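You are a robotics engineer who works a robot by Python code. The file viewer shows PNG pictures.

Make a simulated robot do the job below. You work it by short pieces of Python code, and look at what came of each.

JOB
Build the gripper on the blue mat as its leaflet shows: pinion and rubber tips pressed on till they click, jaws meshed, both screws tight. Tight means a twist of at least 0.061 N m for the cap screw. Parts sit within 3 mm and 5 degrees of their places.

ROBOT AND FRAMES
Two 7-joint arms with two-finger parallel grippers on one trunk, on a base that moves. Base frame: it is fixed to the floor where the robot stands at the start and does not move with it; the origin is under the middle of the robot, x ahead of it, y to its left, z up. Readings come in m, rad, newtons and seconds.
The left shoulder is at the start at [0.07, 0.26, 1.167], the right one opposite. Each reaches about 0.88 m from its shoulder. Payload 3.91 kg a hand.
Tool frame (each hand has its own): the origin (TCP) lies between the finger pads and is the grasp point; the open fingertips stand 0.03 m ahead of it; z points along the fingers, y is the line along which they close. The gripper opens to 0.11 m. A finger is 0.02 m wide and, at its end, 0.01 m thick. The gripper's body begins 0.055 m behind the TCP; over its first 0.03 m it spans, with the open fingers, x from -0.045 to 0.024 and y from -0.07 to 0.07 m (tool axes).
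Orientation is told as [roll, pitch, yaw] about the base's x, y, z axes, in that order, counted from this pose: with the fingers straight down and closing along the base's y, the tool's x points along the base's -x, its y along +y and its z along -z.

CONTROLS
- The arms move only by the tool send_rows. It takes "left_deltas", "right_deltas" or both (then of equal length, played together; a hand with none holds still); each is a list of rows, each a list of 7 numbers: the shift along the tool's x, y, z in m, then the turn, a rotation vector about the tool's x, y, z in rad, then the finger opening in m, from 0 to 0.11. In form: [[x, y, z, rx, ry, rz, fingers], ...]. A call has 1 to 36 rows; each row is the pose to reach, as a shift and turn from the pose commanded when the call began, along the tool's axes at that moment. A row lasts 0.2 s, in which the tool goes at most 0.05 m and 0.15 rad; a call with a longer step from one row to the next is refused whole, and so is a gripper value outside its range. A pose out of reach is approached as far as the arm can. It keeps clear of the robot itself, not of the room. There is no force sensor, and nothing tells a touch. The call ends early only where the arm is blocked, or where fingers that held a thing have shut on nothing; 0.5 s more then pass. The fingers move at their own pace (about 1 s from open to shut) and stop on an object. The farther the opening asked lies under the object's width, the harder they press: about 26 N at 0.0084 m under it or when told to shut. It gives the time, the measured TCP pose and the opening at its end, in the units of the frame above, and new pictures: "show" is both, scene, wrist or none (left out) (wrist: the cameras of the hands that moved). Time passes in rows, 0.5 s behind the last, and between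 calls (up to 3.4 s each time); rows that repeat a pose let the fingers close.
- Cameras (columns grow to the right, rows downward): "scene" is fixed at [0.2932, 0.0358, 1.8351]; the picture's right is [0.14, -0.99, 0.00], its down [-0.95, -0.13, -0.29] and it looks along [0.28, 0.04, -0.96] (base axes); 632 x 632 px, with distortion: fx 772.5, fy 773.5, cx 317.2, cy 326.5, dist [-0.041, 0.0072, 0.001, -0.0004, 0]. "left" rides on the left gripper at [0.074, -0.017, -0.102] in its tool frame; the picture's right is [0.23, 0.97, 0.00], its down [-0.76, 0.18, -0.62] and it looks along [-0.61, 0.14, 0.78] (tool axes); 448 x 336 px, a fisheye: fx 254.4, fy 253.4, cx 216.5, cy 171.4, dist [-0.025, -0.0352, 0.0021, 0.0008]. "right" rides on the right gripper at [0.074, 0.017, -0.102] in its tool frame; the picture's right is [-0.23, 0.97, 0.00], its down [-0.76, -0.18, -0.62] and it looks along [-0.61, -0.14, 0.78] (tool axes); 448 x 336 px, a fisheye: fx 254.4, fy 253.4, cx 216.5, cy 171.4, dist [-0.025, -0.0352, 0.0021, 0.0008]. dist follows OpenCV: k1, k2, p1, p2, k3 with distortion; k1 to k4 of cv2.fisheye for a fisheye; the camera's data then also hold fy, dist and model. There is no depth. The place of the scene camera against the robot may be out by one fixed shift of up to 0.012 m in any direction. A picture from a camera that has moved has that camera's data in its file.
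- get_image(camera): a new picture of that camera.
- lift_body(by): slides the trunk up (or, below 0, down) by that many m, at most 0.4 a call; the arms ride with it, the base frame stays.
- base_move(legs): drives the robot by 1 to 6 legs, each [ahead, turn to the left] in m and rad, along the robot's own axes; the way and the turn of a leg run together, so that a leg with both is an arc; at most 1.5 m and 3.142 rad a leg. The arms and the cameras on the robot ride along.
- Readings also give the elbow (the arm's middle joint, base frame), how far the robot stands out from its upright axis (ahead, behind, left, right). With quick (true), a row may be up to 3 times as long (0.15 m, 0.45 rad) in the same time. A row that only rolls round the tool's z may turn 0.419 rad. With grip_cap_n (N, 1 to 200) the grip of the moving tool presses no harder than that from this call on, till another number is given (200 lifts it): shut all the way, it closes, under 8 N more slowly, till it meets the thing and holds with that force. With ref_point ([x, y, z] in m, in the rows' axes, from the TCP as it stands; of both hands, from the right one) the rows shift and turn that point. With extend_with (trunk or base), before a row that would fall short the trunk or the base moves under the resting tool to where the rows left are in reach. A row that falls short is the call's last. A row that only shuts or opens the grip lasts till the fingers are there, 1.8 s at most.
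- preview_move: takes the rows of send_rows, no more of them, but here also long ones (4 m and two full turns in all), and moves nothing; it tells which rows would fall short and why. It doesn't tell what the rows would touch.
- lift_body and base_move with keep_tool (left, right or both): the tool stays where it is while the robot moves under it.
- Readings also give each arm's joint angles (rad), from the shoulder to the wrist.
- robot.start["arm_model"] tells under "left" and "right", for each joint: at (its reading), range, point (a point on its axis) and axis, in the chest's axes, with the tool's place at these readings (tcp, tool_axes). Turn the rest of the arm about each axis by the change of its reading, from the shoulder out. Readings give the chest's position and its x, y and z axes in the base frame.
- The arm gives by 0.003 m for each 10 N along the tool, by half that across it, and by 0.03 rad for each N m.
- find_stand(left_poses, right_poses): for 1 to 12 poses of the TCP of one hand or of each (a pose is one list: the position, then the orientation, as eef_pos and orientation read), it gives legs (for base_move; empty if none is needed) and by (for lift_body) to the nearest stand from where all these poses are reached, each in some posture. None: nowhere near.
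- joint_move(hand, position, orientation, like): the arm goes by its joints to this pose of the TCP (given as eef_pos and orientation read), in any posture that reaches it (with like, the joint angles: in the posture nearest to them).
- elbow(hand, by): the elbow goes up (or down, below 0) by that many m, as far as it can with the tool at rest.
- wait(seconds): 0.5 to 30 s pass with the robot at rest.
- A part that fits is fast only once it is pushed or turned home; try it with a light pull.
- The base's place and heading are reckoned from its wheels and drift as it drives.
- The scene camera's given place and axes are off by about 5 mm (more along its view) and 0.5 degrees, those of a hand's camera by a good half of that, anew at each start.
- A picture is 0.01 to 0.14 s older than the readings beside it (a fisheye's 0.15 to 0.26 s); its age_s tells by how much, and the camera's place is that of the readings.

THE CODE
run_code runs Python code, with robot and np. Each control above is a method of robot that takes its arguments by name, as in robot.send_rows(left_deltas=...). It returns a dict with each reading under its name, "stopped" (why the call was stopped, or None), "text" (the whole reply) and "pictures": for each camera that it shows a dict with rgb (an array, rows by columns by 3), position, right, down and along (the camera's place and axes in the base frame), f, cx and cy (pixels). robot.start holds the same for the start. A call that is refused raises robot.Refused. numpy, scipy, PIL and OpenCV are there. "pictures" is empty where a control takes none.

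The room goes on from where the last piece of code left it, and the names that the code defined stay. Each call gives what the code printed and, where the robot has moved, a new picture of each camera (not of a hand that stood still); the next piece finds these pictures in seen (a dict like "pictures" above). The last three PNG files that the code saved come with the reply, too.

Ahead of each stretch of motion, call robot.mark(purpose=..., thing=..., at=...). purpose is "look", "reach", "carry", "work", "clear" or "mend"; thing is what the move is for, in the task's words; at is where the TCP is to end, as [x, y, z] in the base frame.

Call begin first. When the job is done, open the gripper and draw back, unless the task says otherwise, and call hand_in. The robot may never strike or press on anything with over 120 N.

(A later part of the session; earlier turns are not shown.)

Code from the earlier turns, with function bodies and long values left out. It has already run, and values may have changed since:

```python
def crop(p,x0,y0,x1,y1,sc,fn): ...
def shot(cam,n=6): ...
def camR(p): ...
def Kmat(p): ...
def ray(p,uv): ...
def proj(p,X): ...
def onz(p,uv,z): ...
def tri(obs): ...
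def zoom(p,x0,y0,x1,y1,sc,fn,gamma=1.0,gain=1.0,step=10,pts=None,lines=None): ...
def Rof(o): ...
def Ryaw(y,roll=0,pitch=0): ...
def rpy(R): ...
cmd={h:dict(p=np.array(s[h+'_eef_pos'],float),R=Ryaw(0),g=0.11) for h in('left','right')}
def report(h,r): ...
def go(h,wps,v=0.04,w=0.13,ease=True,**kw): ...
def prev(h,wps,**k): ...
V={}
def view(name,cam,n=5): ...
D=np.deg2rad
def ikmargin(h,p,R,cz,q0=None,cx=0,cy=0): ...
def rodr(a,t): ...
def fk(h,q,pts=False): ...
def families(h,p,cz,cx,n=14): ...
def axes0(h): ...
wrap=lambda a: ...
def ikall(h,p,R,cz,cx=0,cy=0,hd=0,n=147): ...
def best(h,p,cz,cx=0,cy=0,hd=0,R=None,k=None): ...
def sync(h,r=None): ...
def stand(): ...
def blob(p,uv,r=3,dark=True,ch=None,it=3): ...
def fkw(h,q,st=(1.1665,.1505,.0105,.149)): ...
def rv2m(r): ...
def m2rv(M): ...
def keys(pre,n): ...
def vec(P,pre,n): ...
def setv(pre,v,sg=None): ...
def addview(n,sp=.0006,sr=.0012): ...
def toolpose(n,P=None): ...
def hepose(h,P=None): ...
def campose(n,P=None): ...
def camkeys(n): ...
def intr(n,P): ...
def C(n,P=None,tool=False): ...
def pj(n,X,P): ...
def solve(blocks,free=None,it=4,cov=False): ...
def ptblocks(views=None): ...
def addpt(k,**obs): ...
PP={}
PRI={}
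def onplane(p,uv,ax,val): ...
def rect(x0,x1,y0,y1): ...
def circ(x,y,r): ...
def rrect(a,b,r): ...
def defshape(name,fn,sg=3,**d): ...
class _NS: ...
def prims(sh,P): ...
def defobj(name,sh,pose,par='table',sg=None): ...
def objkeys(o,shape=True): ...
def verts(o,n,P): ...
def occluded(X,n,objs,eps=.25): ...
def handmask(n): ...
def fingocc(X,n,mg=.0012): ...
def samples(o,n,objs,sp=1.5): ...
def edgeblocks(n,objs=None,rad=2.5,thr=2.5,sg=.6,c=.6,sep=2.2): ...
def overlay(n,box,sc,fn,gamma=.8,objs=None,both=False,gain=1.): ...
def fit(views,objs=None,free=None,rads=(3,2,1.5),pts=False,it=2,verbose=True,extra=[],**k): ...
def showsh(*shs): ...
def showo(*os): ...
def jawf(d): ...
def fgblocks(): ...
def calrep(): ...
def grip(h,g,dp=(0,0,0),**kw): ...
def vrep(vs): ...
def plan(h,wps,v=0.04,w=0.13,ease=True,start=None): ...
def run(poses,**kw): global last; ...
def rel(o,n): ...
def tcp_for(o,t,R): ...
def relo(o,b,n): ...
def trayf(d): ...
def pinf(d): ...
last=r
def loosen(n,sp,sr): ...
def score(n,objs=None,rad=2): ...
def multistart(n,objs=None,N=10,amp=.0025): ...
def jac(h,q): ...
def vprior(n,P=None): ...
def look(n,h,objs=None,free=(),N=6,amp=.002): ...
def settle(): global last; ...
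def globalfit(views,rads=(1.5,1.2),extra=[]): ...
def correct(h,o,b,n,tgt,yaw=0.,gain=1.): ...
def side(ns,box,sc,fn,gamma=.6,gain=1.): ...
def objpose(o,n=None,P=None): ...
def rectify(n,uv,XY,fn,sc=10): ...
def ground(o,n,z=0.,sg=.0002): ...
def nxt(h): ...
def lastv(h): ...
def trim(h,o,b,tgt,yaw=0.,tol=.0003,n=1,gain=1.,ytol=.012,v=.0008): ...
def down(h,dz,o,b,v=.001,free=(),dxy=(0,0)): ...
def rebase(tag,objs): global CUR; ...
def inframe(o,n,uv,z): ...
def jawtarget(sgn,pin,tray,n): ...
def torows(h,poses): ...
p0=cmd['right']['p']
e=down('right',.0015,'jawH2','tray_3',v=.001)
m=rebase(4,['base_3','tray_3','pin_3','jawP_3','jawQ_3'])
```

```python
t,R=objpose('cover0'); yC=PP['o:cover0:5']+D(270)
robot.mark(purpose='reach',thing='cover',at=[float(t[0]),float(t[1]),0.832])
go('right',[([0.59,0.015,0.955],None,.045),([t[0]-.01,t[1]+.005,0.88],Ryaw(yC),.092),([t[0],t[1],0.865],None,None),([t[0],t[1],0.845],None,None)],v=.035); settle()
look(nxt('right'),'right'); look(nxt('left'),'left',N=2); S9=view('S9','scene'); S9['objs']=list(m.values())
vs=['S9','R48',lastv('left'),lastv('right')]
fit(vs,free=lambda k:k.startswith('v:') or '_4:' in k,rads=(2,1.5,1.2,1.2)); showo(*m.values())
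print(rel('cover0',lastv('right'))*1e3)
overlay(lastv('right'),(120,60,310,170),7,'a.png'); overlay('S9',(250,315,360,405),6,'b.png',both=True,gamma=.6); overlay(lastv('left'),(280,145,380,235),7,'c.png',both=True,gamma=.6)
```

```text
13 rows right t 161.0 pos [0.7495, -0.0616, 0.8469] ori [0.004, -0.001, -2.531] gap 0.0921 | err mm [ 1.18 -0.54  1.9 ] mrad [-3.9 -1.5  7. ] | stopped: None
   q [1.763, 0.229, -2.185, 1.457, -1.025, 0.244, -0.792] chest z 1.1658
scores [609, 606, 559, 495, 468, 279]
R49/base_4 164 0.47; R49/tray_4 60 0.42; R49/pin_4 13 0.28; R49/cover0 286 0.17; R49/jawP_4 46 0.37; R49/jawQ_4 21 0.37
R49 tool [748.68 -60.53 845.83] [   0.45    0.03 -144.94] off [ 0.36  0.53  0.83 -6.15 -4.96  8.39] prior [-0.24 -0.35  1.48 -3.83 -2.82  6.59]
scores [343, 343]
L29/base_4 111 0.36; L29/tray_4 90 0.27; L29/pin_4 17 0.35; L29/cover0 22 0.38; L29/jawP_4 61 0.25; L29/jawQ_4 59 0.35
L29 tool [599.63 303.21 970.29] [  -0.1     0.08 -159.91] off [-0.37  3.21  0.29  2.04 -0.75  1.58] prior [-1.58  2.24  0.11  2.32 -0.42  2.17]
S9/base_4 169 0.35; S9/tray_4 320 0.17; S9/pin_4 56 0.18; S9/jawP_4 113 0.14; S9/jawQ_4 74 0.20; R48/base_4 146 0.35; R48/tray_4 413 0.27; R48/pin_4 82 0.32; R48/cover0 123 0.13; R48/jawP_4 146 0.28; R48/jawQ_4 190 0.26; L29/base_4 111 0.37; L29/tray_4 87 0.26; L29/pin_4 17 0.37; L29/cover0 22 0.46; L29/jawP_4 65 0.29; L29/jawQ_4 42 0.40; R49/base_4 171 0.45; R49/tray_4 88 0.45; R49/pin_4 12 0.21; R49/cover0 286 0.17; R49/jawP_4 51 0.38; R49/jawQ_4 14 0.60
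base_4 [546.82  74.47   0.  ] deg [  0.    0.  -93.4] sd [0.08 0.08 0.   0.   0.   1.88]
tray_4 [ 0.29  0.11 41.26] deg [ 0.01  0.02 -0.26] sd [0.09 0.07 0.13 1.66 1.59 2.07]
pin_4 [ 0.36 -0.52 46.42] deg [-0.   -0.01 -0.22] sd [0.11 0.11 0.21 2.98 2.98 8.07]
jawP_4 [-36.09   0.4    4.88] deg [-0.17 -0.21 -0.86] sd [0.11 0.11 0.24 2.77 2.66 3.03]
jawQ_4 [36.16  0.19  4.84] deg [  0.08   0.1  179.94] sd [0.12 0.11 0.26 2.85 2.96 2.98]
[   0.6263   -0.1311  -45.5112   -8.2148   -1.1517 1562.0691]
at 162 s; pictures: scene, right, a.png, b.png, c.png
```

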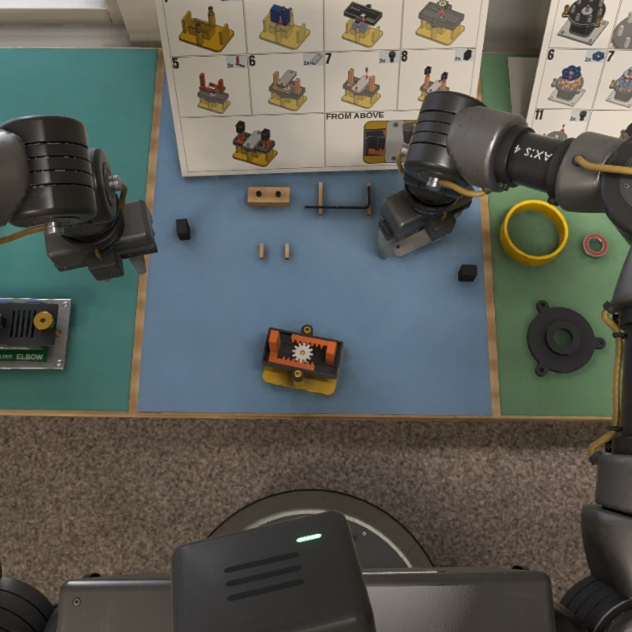

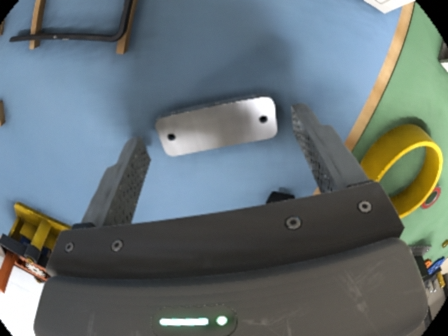

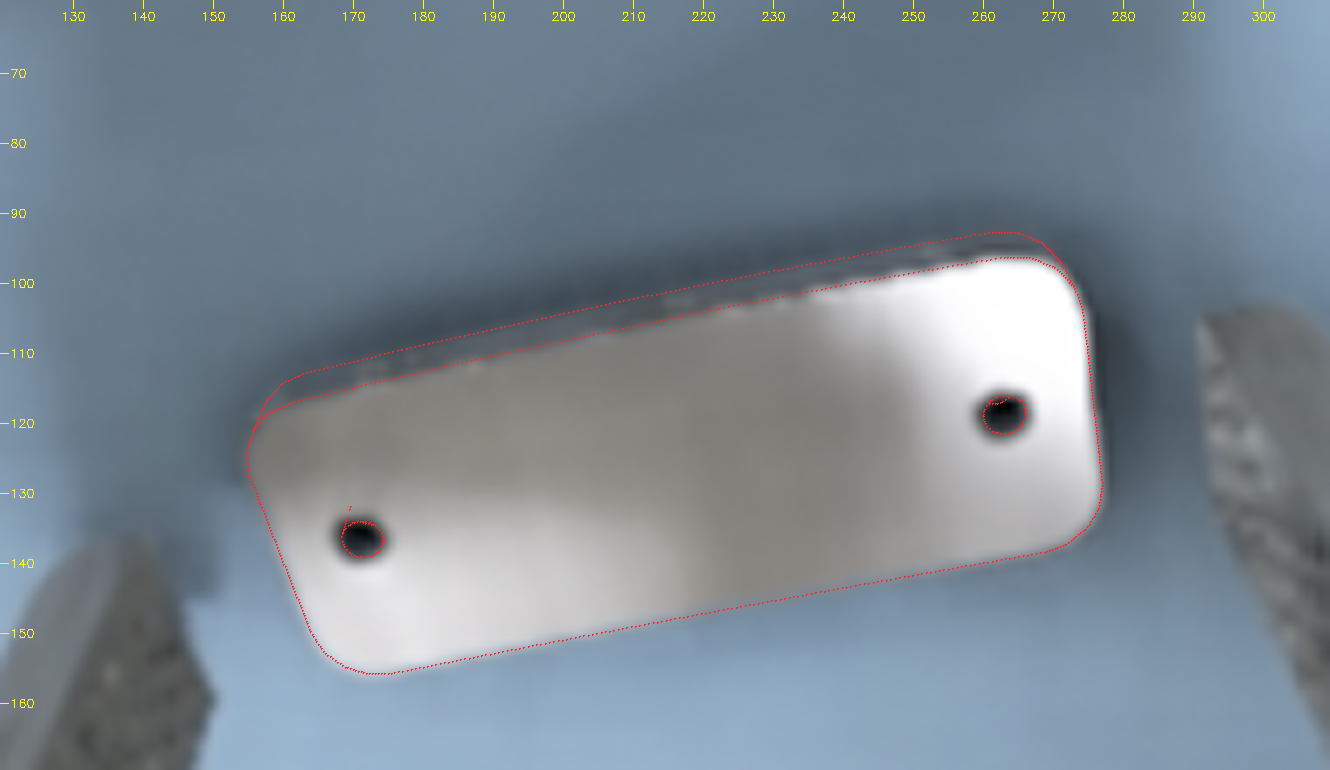

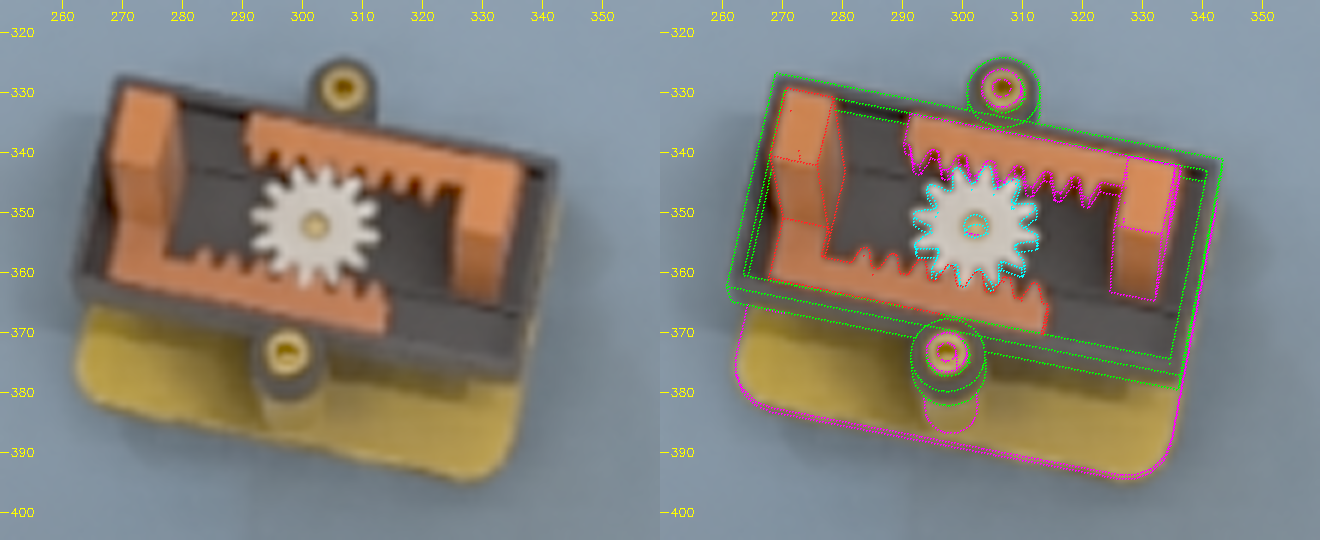

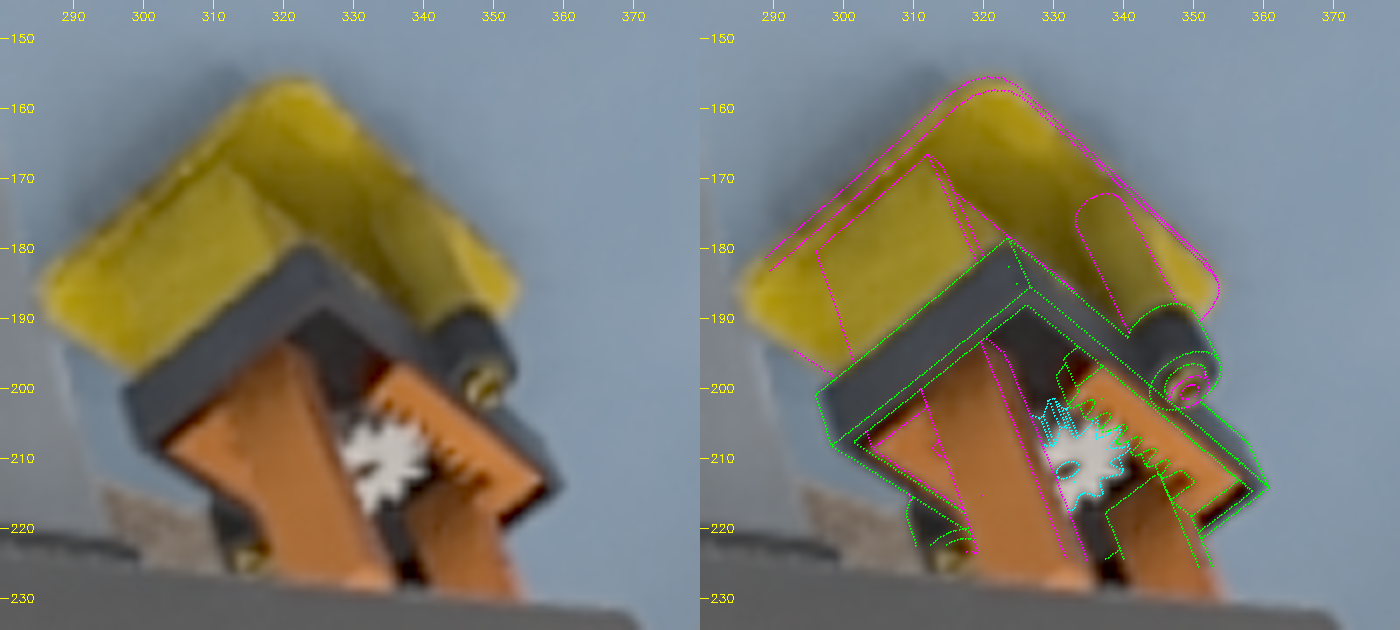

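```python
go('right',[(cmd['right']['p']+[-.0003,-.0002,-.0135],Ryaw(yC-.005),.086)],v=.01)
grip('right',0.0); settle()
defobj('coverH','cover',[0,0,-.032,0,0,np.pi/2],'right',[.002,.001,.0015,.005,.005,.02]); CUR=list(m.values())+['coverH']
look(nxt('right'),'right',free=['coverH'],N=4); ground('coverH',lastv('right'),sg=.0003); CV=lastv('right')
overlay(CV,(120,70,310,180),6,'a.png')
assert last['right_finger_gap']>.07
t,R=objpose('base_4')
robot.mark(purpose='carry',thing='cover',at=[float(t[0]),float(t[1]),0.887])
p0=cmd['right']['p']
go('right',[(p0+[0,0,.03],None,None),([t[0]+.115,t[1]-.012,.905],Ryaw(D(262)),None),([t[0]+.09,t[1]-.006,.908],Ryaw(D(266.5)),None),([t[0]+.004,t[1]-.001,.908],None,None),([t[0],t[1]-.001,.902],None,None)],v=.025); settle()
look(nxt('right'),'right',free=['coverH']); print(relo('coverH','base_4',lastv('right'))*1e3); overlay(lastv('right'),(130,40,300,200),4.1,'b.png',both=True,gamma=.7)
```

```text
5 rows right t 162.6 pos [0.7485, -0.0615, 0.8317] ori [0.003, 0.0, -2.539] gap 0.0863 | err mm [ 0.48 -0.24  0.2 ] mrad [-2.5 -1.7  4. ] | stopped: None
   q [1.735, 0.222, -2.19, 1.436, -1.011, 0.232, -0.794] chest z 1.1658
1 rows right t 163.7 pos [0.7487, -0.0612, 0.8316] ori [0.0, 0.001, -2.544] gap 0.0758 | err mm [0.68 0.06 0.1 ] mrad [ 0.6 -0.8 -1. ] | stopped: None
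   q [1.733, 0.222, -2.189, 1.435, -1.012, 0.232, -0.789] chest z 1.1658
scores [230, 224, 211, 167]
R50/base_4 169 0.41; R50/tray_4 63 0.39; R50/pin_4 10 0.14; R50/jawP_4 29 0.36; R50/jawQ_4 11 0.45; R50/coverH 274 0.18
R50 tool [747.58 -59.83 831.22] [   0.13    0.04 -145.86] off [-0.44  1.43 -0.28 -1.44 -1.91 -2.77] prior [ 0.41  0.59  0.53 -1.31 -0.68 -1.56]
coverH [  1.32  -0.19 -31.95] deg [-0.21  0.3  90.38] sd [0.16 0.11 0.27 4.48 3.97 2.98]
ground dz 1.042577830399738
coverH [  0.99  -0.15 -31.38] deg [-0.18  0.53 90.39] sd [0.12 0.1  0.2  4.46 3.64 2.98]
16 rows right t 167.6 pos [0.5479, 0.0736, 0.9007] ori [-0.005, -0.003, -1.633] gap 0.0758 | err mm [ 1.08  0.13 -1.3 ] mrad [-2.7  5.2 -1.1] | stopped: None
   q [1.923, -0.08, -2.009, 1.95, -1.016, 0.166, -0.932] chest z 1.1661
scores [954, 679, 677, 622, 621, 444]
R51/base_4 201 0.33; R51/tray_4 453 0.20; R51/pin_4 10 0.46; R51/jawP_4 139 0.39; R51/jawQ_4 102 0.40; R51/coverH 259 0.34
R51 tool [547.35  75.27 901.83] [  0.07  -0.19 -93.61] off [ 0.54  1.79 -0.17 -3.45 -1.06 -1.98] prior [ 0.81  0.5  -0.81 -3.37  2.9  -1.6 ]
coverH [  0.75  -0.02 -30.85] deg [-0.04  0.16 90.53] sd [0.13 0.14 0.22 4.65 3.93 3.22]
[   0.0267    0.505    70.6771    0.6249   -0.5449 1576.3313]
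at 168 s; pictures: scene, right, a.png, b.png
```

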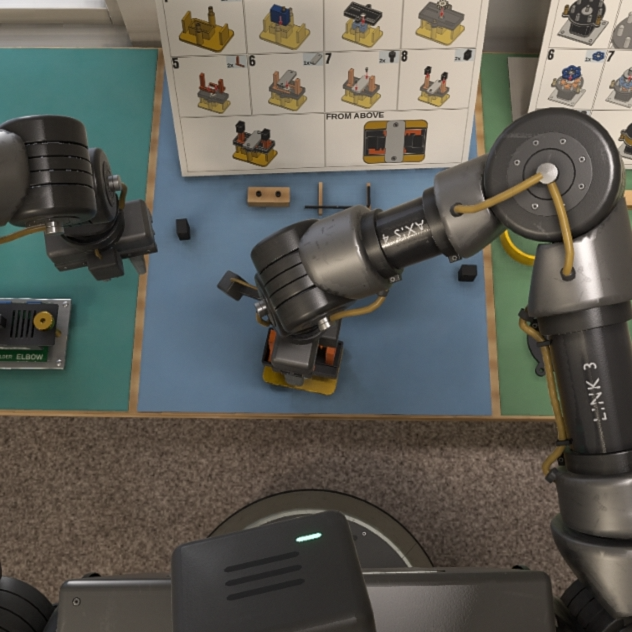

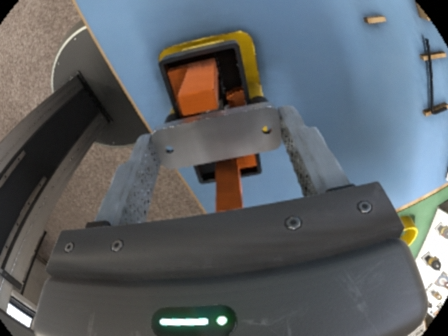

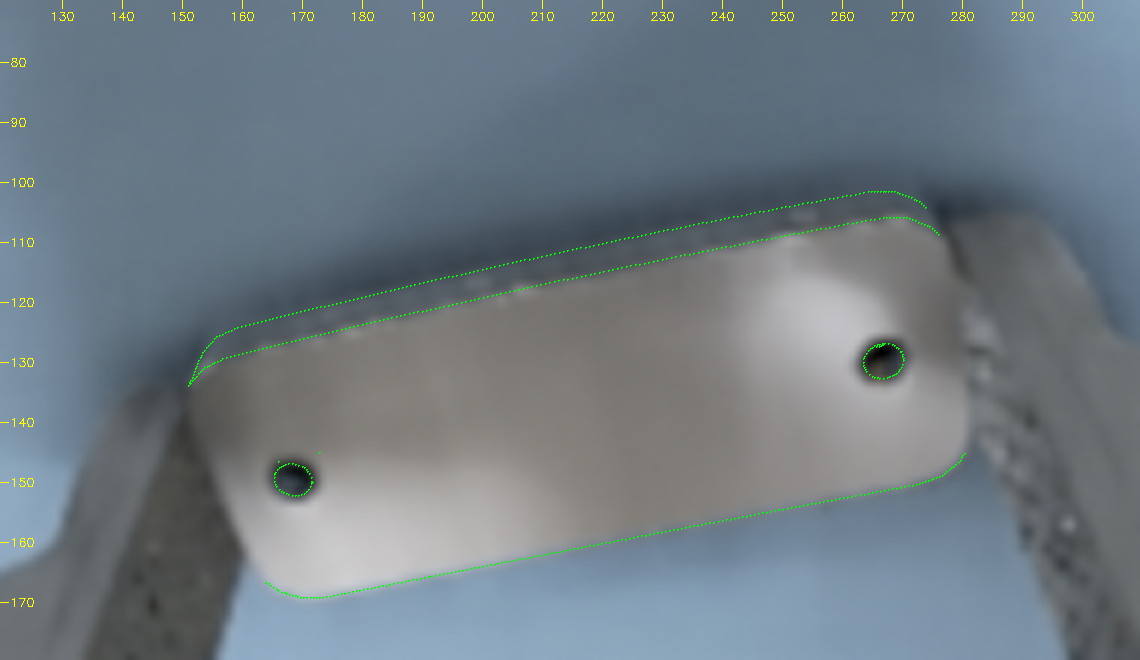

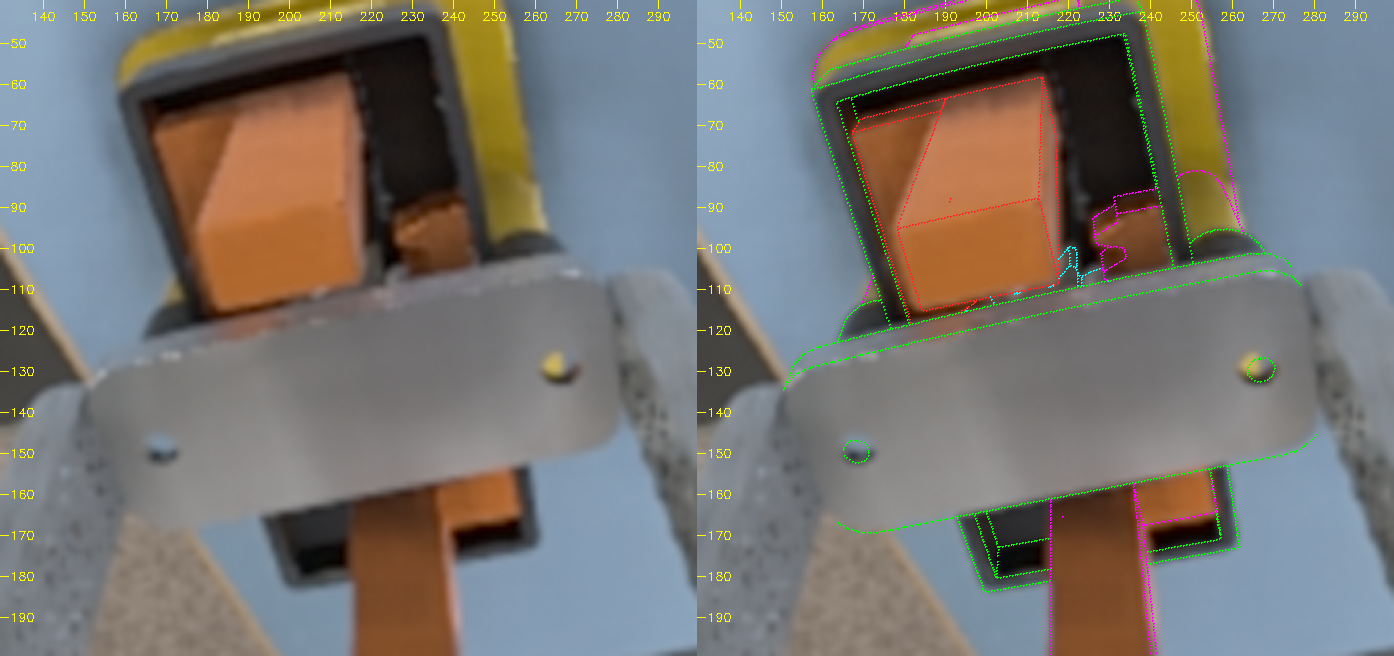

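```python
fit([CV],objs=['coverH'],free=lambda k:k.startswith('o:coverH'),rads=(1.5,1.2)); showo('coverH')
p,R=correct('right','coverH','base_4','R51',[0,0,.0605],yaw=np.pi/2,gain=.8)
go('right',[(p,R,None)],v=.002,ease=False); settle()
look(nxt('right'),'right',N=8,amp=.001); n=lastv('right'); print(relo('coverH','base_4',n)*1e3)
S10=view('S10','scene'); S10['objs']=list(CUR); S10['tools']={'right':n}
look(nxt('left'),'left',objs=CUR[:-1],N=2); V[lastv('left')]['objs']=list(CUR); V[lastv('left')]['tools']={'right':n}
overlay(n,(140,35,290,205),6.5,'a.png',gamma=.6); overlay('S10',(255,335,350,400),7,'b.png',both=True,gamma=.7); overlay(lastv('left'),(280,145,380,235),7,'c.png',both=True,gamma=.6)
```

```text
R50/coverH 280 0.19
coverH [  0.99  -0.11 -31.38] deg [-0.17  0.53 90.4 ] sd [0.12 0.1  0.2  4.47 3.63 2.98]
5 rows right t 169.4 pos [0.5464, 0.0739, 0.8908] ori [-0.005, -0.003, -1.633] gap 0.0758 | err mm [-0.1   0.19 -1.55] mrad [-2.7  5.2  1.5] | stopped: None
   q [1.901, -0.087, -2.021, 1.943, -1.012, 0.145, -0.934] chest z 1.1661
scores [933, 932, 931, 930, 930, 927, 924, 704]
R52/base_4 118 0.22; R52/tray_4 474 0.18; R52/jawP_4 146 0.31; R52/jawQ_4 103 0.41; R52/coverH 218 0.48
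R52 tool [546.57  75.43 891.54] [ -0.29  -0.1  -93.65] off [ 0.07  1.72 -0.81 -1.37  5.13 -0.06] prior [ 0.33  0.56 -0.69 -2.21  2.17  0.74]
[   0.0986   -0.5702   59.8519   -7.999     7.5217 1573.3725]
scores [283, 281]
L30/base_4 113 0.31; L30/tray_4 94 0.29; L30/pin_4 9 0.73; L30/jawP_4 64 0.38; L30/jawQ_4 35 0.26
L30 tool [598.77 302.87 969.97] [  -0.17    0.1  -159.81] off [-1.23  2.87 -0.03  3.29 -0.59  3.36] prior [-1.39  2.24  0.11  2.49 -1.05  2.17]
at 170 s; pictures: scene, right, a.png, b.png, c.png
```

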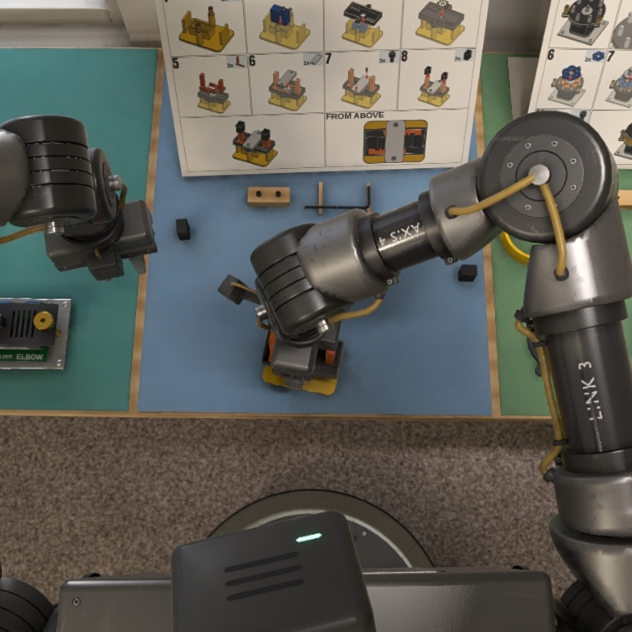

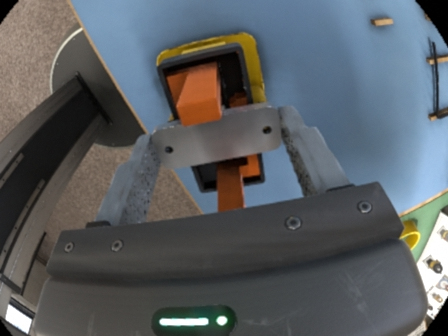

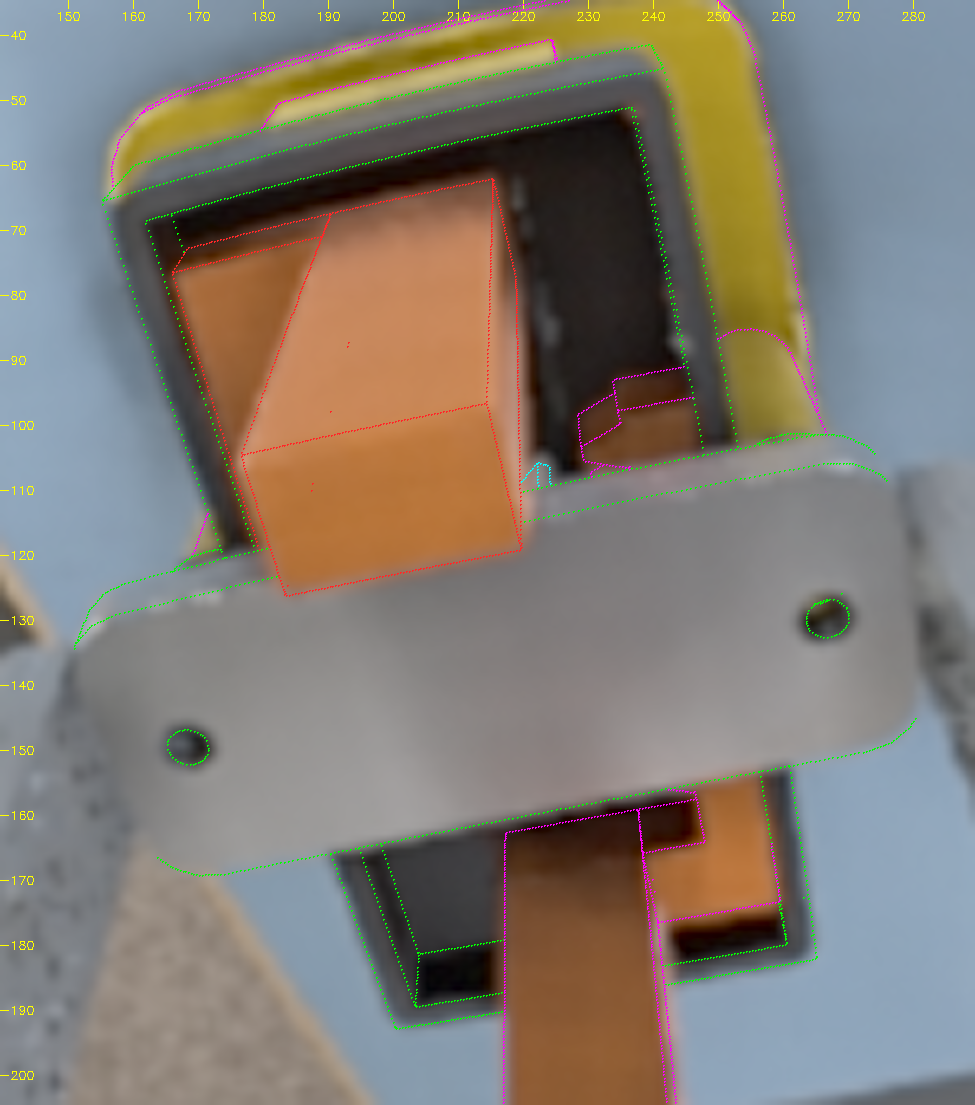

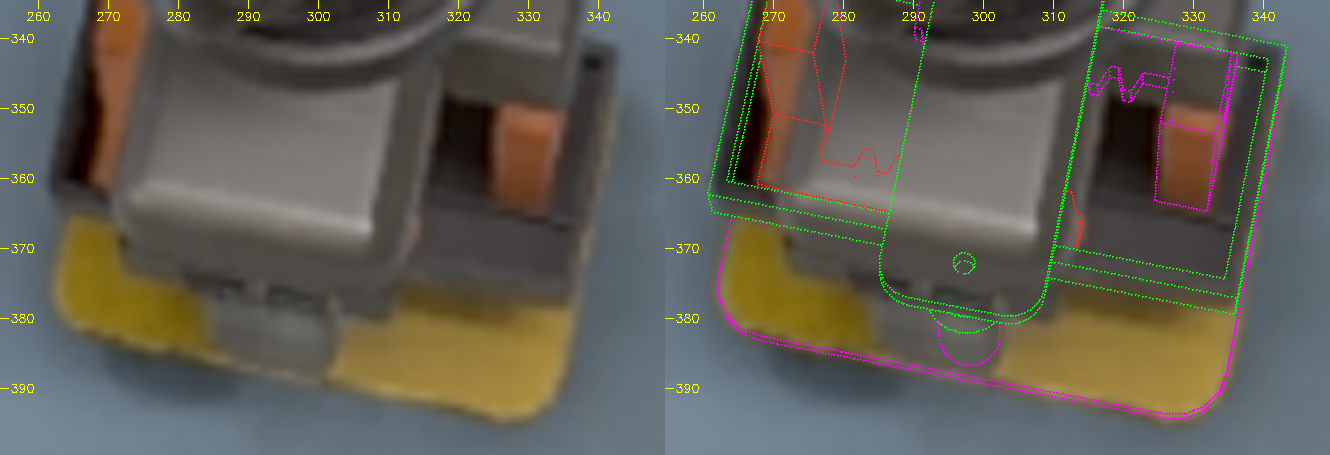

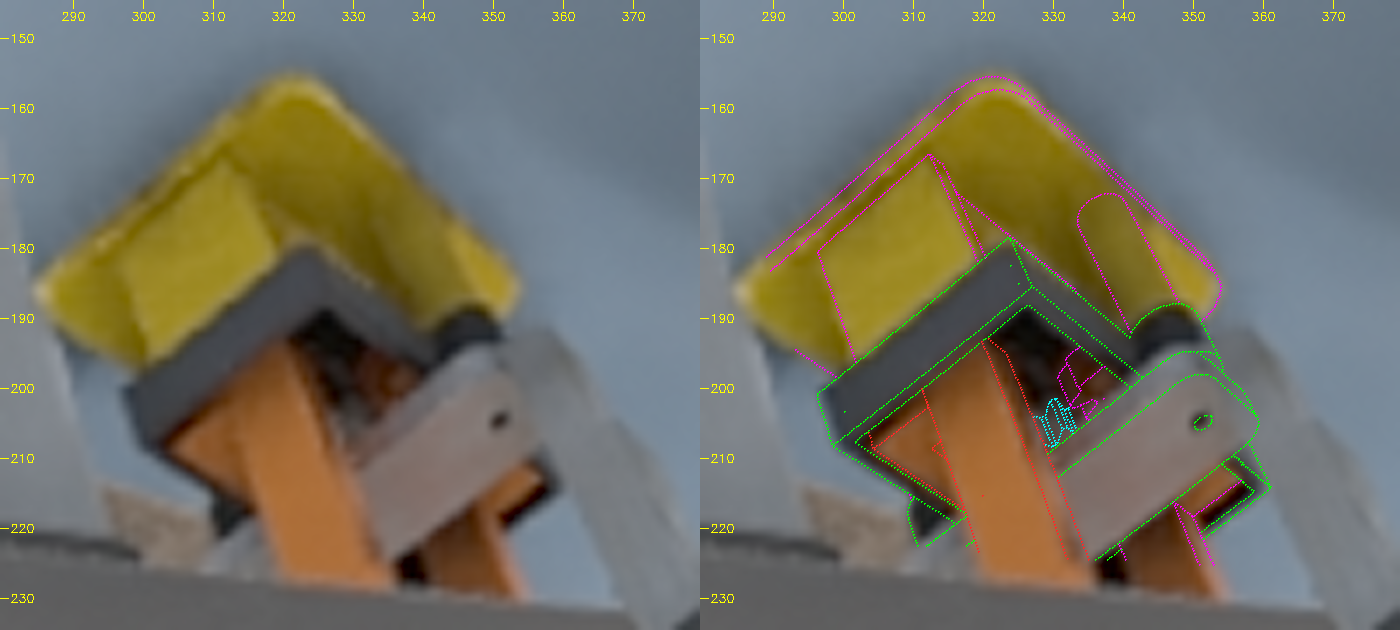

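```python
p0=cmd['right']['p']
go('right',[(p0+[.0005,0,-.0007],None,None),(p0+[.0005,0,-.0038],None,None)],v=.0008,ease=False); settle()
look(nxt('right'),'right',N=4,amp=.001); n=lastv('right'); e=relo('coverH','base_4',n); print(e*1e3)
side(['R52',n],(145,90,290,190),4.8,'a.png',gamma=.7)
```

```text
5 rows right t 171.0 pos [0.5462, 0.0752, 0.891] ori [-0.006, -0.003, -1.631] gap 0.0758 | err mm [-0.8   1.49  2.45] mrad [-2.6  6.2  3.5] | stopped: None
   q [1.897, -0.086, -2.023, 1.941, -1.011, 0.147, -0.939] chest z 1.1663
scores [927, 910, 910, 909]
R53/base_4 124 0.30; R53/tray_4 488 0.20; R53/jawP_4 156 0.42; R53/jawQ_4 115 0.51; R53/coverH 210 0.44
R53 tool [547.09  74.86 890.6 ] [ -0.6   -0.09 -93.61] off [ 0.09  1.16  2.04 -0.89 10.53  0.67] prior [-0.34  0.65  2.11 -2.3   6.13  2.42]
[   0.6278   -0.1928   58.9084  -13.4213    7.6721 1574.0988]
at 172 s; pictures: scene, a.png
```

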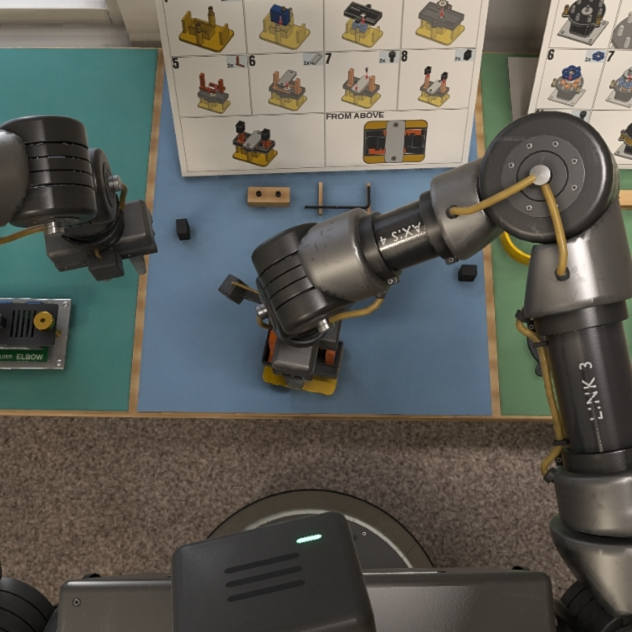

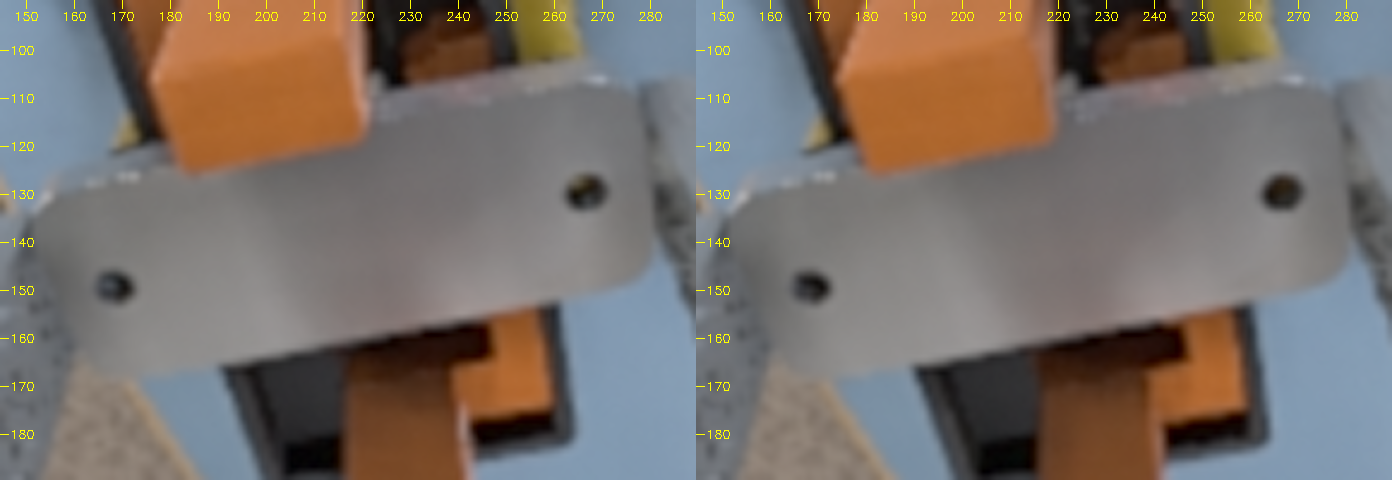

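```python
e=down('right',-.0018,'coverH','base_4',v=.0007,dxy=(0,.0005))
side(['R53',lastv('right')],(145,90,290,190),4.8,'a.png',gamma=.7)
```

```text
3 rows right t 172.3 pos [0.5466, 0.0739, 0.8921] ori [-0.004, -0.001, -1.634] gap 0.0758 | err mm [-0.4  -0.31  1.75] mrad [-0.7  4.1  0.5] | stopped: None
   q [1.901, -0.086, -2.021, 1.943, -1.012, 0.145, -0.935] chest z 1.1661
scores [889, 889, 889]
R54/base_4 119 0.35; R54/tray_4 485 0.20; R54/jawP_4 163 0.55; R54/jawQ_4 118 0.46; R54/coverH 220 0.51
R54 tool [546.83  75.13 891.61] [ -0.03  -0.18 -93.54] off [-0.17  0.93  1.26 -3.18  0.81  2.  ] prior [ 0.6  -0.41  1.46 -1.78  1.72  0.43]
  -> [   0.4269   -0.153    59.9214   -3.5977    5.9633 1575.4334]
at 173 s; pictures: scene, a.png
```

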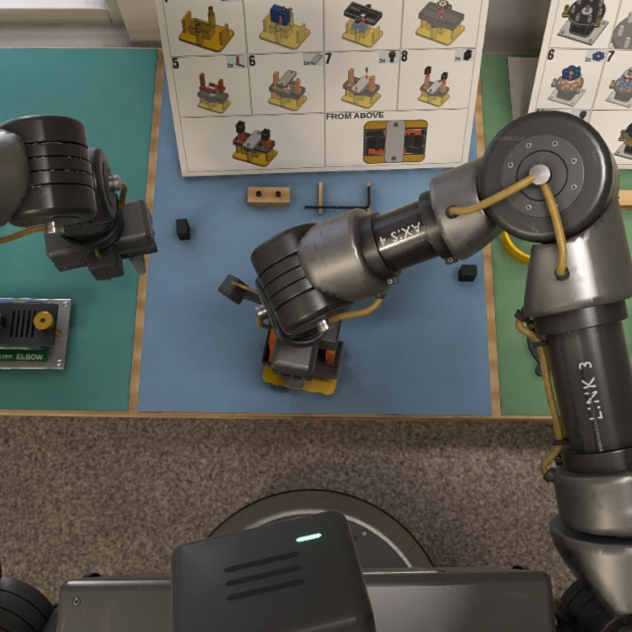

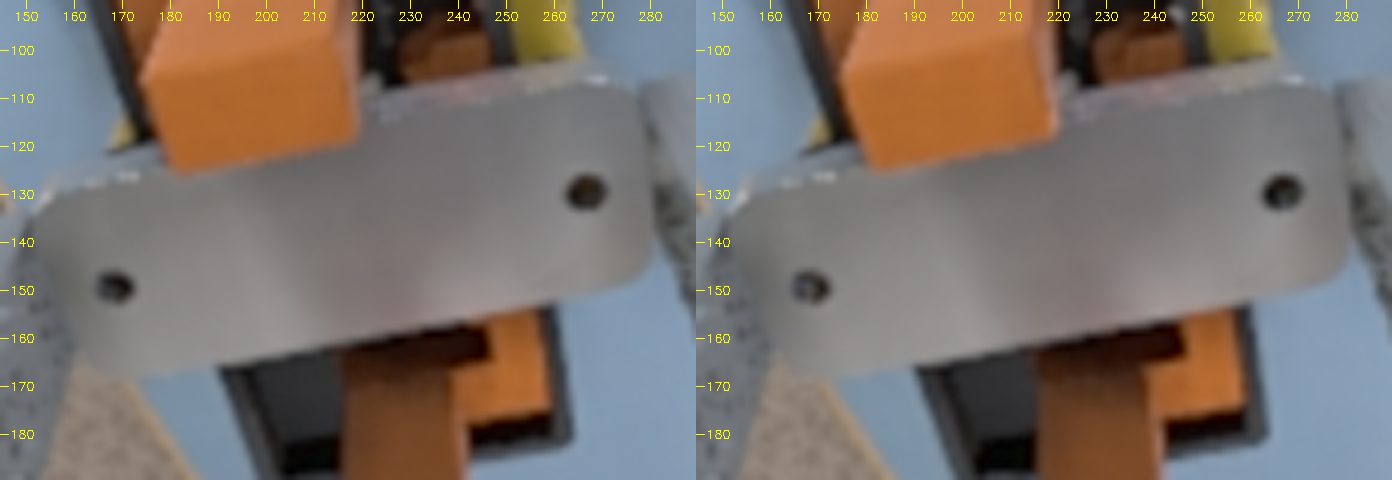

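```python
p0=cmd['right']['p']
go('right',[(p0+[0,.0009,-.0002],None,None),(p0+[0,.0009,-.0018],None,None)],v=.0006,ease=False); settle()
look(nxt('right'),'right',N=4,amp=.001); n=lastv('right'); e=relo('coverH','base_4',n); print(e*1e3)
side(['R53',n],(145,90,290,190),4.8,'a.png',gamma=.7)
```

```text
5 rows right t 174.1 pos [0.5473, 0.0736, 0.8894] ori [-0.002, -0.001, -1.634] gap 0.0758 | err mm [ 0.3  -1.51  0.85] mrad [-0.9  2.1  0.5] | stopped: None
   q [1.894, -0.091, -2.023, 1.941, -1.012, 0.138, -0.934] chest z 1.1662
scores [919, 919, 918, 914]
R55/base_4 123 0.32; R55/tray_4 478 0.21; R55/jawP_4 169 0.45; R55/jawQ_4 107 0.40; R55/coverH 209 0.49
R55 tool [546.53  75.55 888.43] [  0.06  -0.15 -93.8 ] off [-0.47  0.44 -0.12 -2.7  -0.87 -2.56] prior [-0.49 -0.62  0.41 -2.85 -0.43  0.58]
[   0.0124   -0.4308   56.7432   -1.9091    6.5478 1570.8771]
at 175 s; pictures: scene, right, a.png
```

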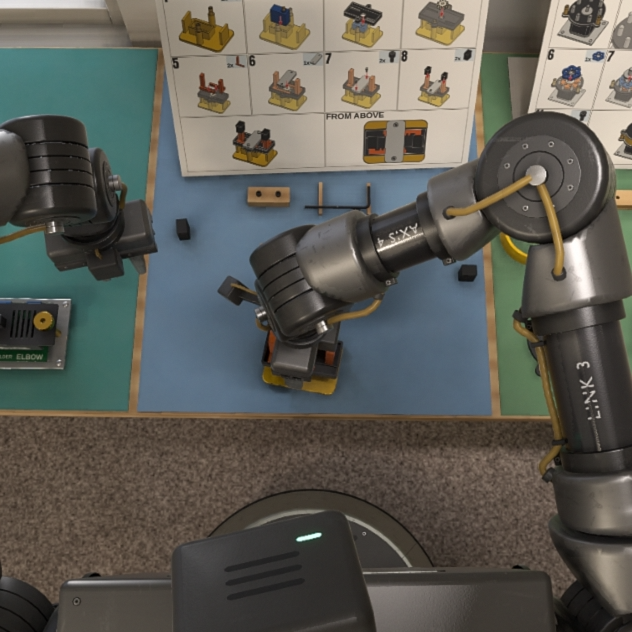

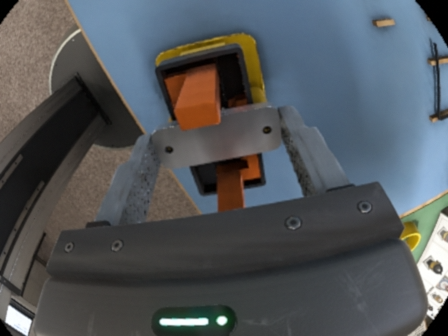

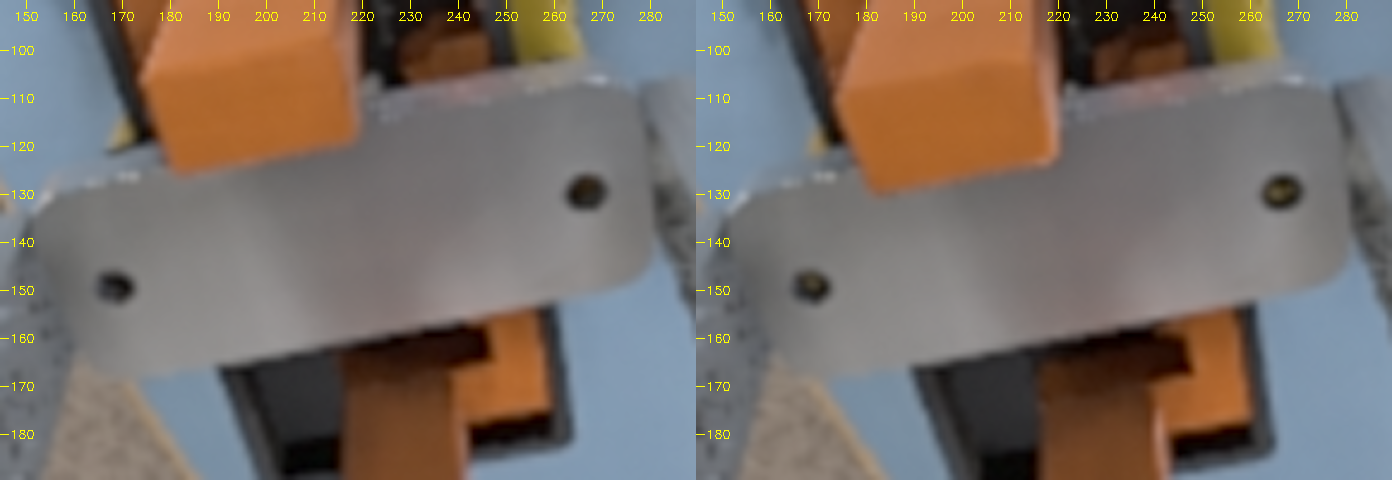

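```python
e=down('right',.0028,'coverH','base_4',v=.001)
robot.mark(purpose='clear',thing='cover',at=[0.547,0.075,0.945])
grip('right',.088,(0,0,.0012))
go('right',[(cmd['right']['p']+[0,0,.058],None,None)],v=.03); settle()
defobj('cover_4','cover',[0,0,.055,0,0,np.pi/2],'base_4',[.001,.001,.002,.01,.01,.02]); CUR=list(m.values())+['cover_4']
m=rebase(5,list(CUR))
for o in('jawP_5','jawQ_5'): PRI[f'o:{o}:2']=(.0047,.0003)
CUR.remove('pin_5')
look(nxt('right'),'right',free=['cover_5']); overlay(lastv('right'),(150,10,290,175),5,'b.png',both=True,gamma=.6)
zoom(V['R49'],0,0,160,70,8,'a.png',gamma=.7); zoom(V['R36'],60,0,220,80,8,'c.png',gamma=.6)
```

```text
3 rows right t 175.4 pos [0.5472, 0.0737, 0.8892] ori [0.002, -0.001, -1.633] gap 0.0758 | err mm [ 0.2  -1.41  3.45] mrad [-1.1 -1.9  1.5] | stopped: None
   q [1.894, -0.093, -2.025, 1.941, -1.014, 0.134, -0.934] chest z 1.1662
scores [915, 915, 905]
R56/base_4 121 0.37; R56/tray_4 481 0.20; R56/jawP_4 153 0.48; R56/jawQ_4 111 0.40; R56/coverH 209 0.46
R56 tool [546.46  75.55 888.29] [  0.28  -0.11 -93.84] off [-0.54  0.44  2.54 -2.21 -4.82 -3.25] prior [-0.28 -0.31  2.77 -1.71 -4.48  1.07]
  -> [  -0.0049   -0.3793   56.6021    2.0074    7.2692 1570.1885]
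2 rows right t 177.0 pos [0.5462, 0.0748, 0.8873] ori [0.004, -0.003, -1.633] gap 0.0878 | err mm [-0.8  -0.31  0.35] mrad [-3.2 -3.8  1.5] | stopped: None
   q [1.892, -0.093, -2.026, 1.944, -1.012, 0.129, -0.93] chest z 1.1661
6 rows right t 178.5 pos [0.546, 0.0768, 0.9472] ori [0.004, -0.003, -1.633] gap 0.0878 | err mm [-1.    1.69  2.25] mrad [-3.2 -3.8  1.5] | stopped: None
   q [2.016, -0.063, -1.948, 1.97, -1.033, 0.258, -0.911] chest z 1.166
scores [804, 804, 804, 804, 804, 803]
R57/base_5 191 0.31; R57/tray_5 359 0.24; R57/jawP_5 79 0.32; R57/jawQ_5 129 0.31; R57/cover_5 203 0.21
R57 tool [546.85  77.48 946.46] [  0.32  -0.23 -93.83] off [-0.14  2.37  1.51 -4.32 -5.28 -3.2 ] prior [-0.66  1.46  1.66 -2.23 -4.01  1.3 ]
cover_5 [ 0.19 -0.33 56.41] deg [ 0.16 -0.55 89.81] sd [0.18 0.1  0.39 8.6  7.25 4.2 ]
at 179 s; pictures: scene, right, b.png, a.png, c.png
```

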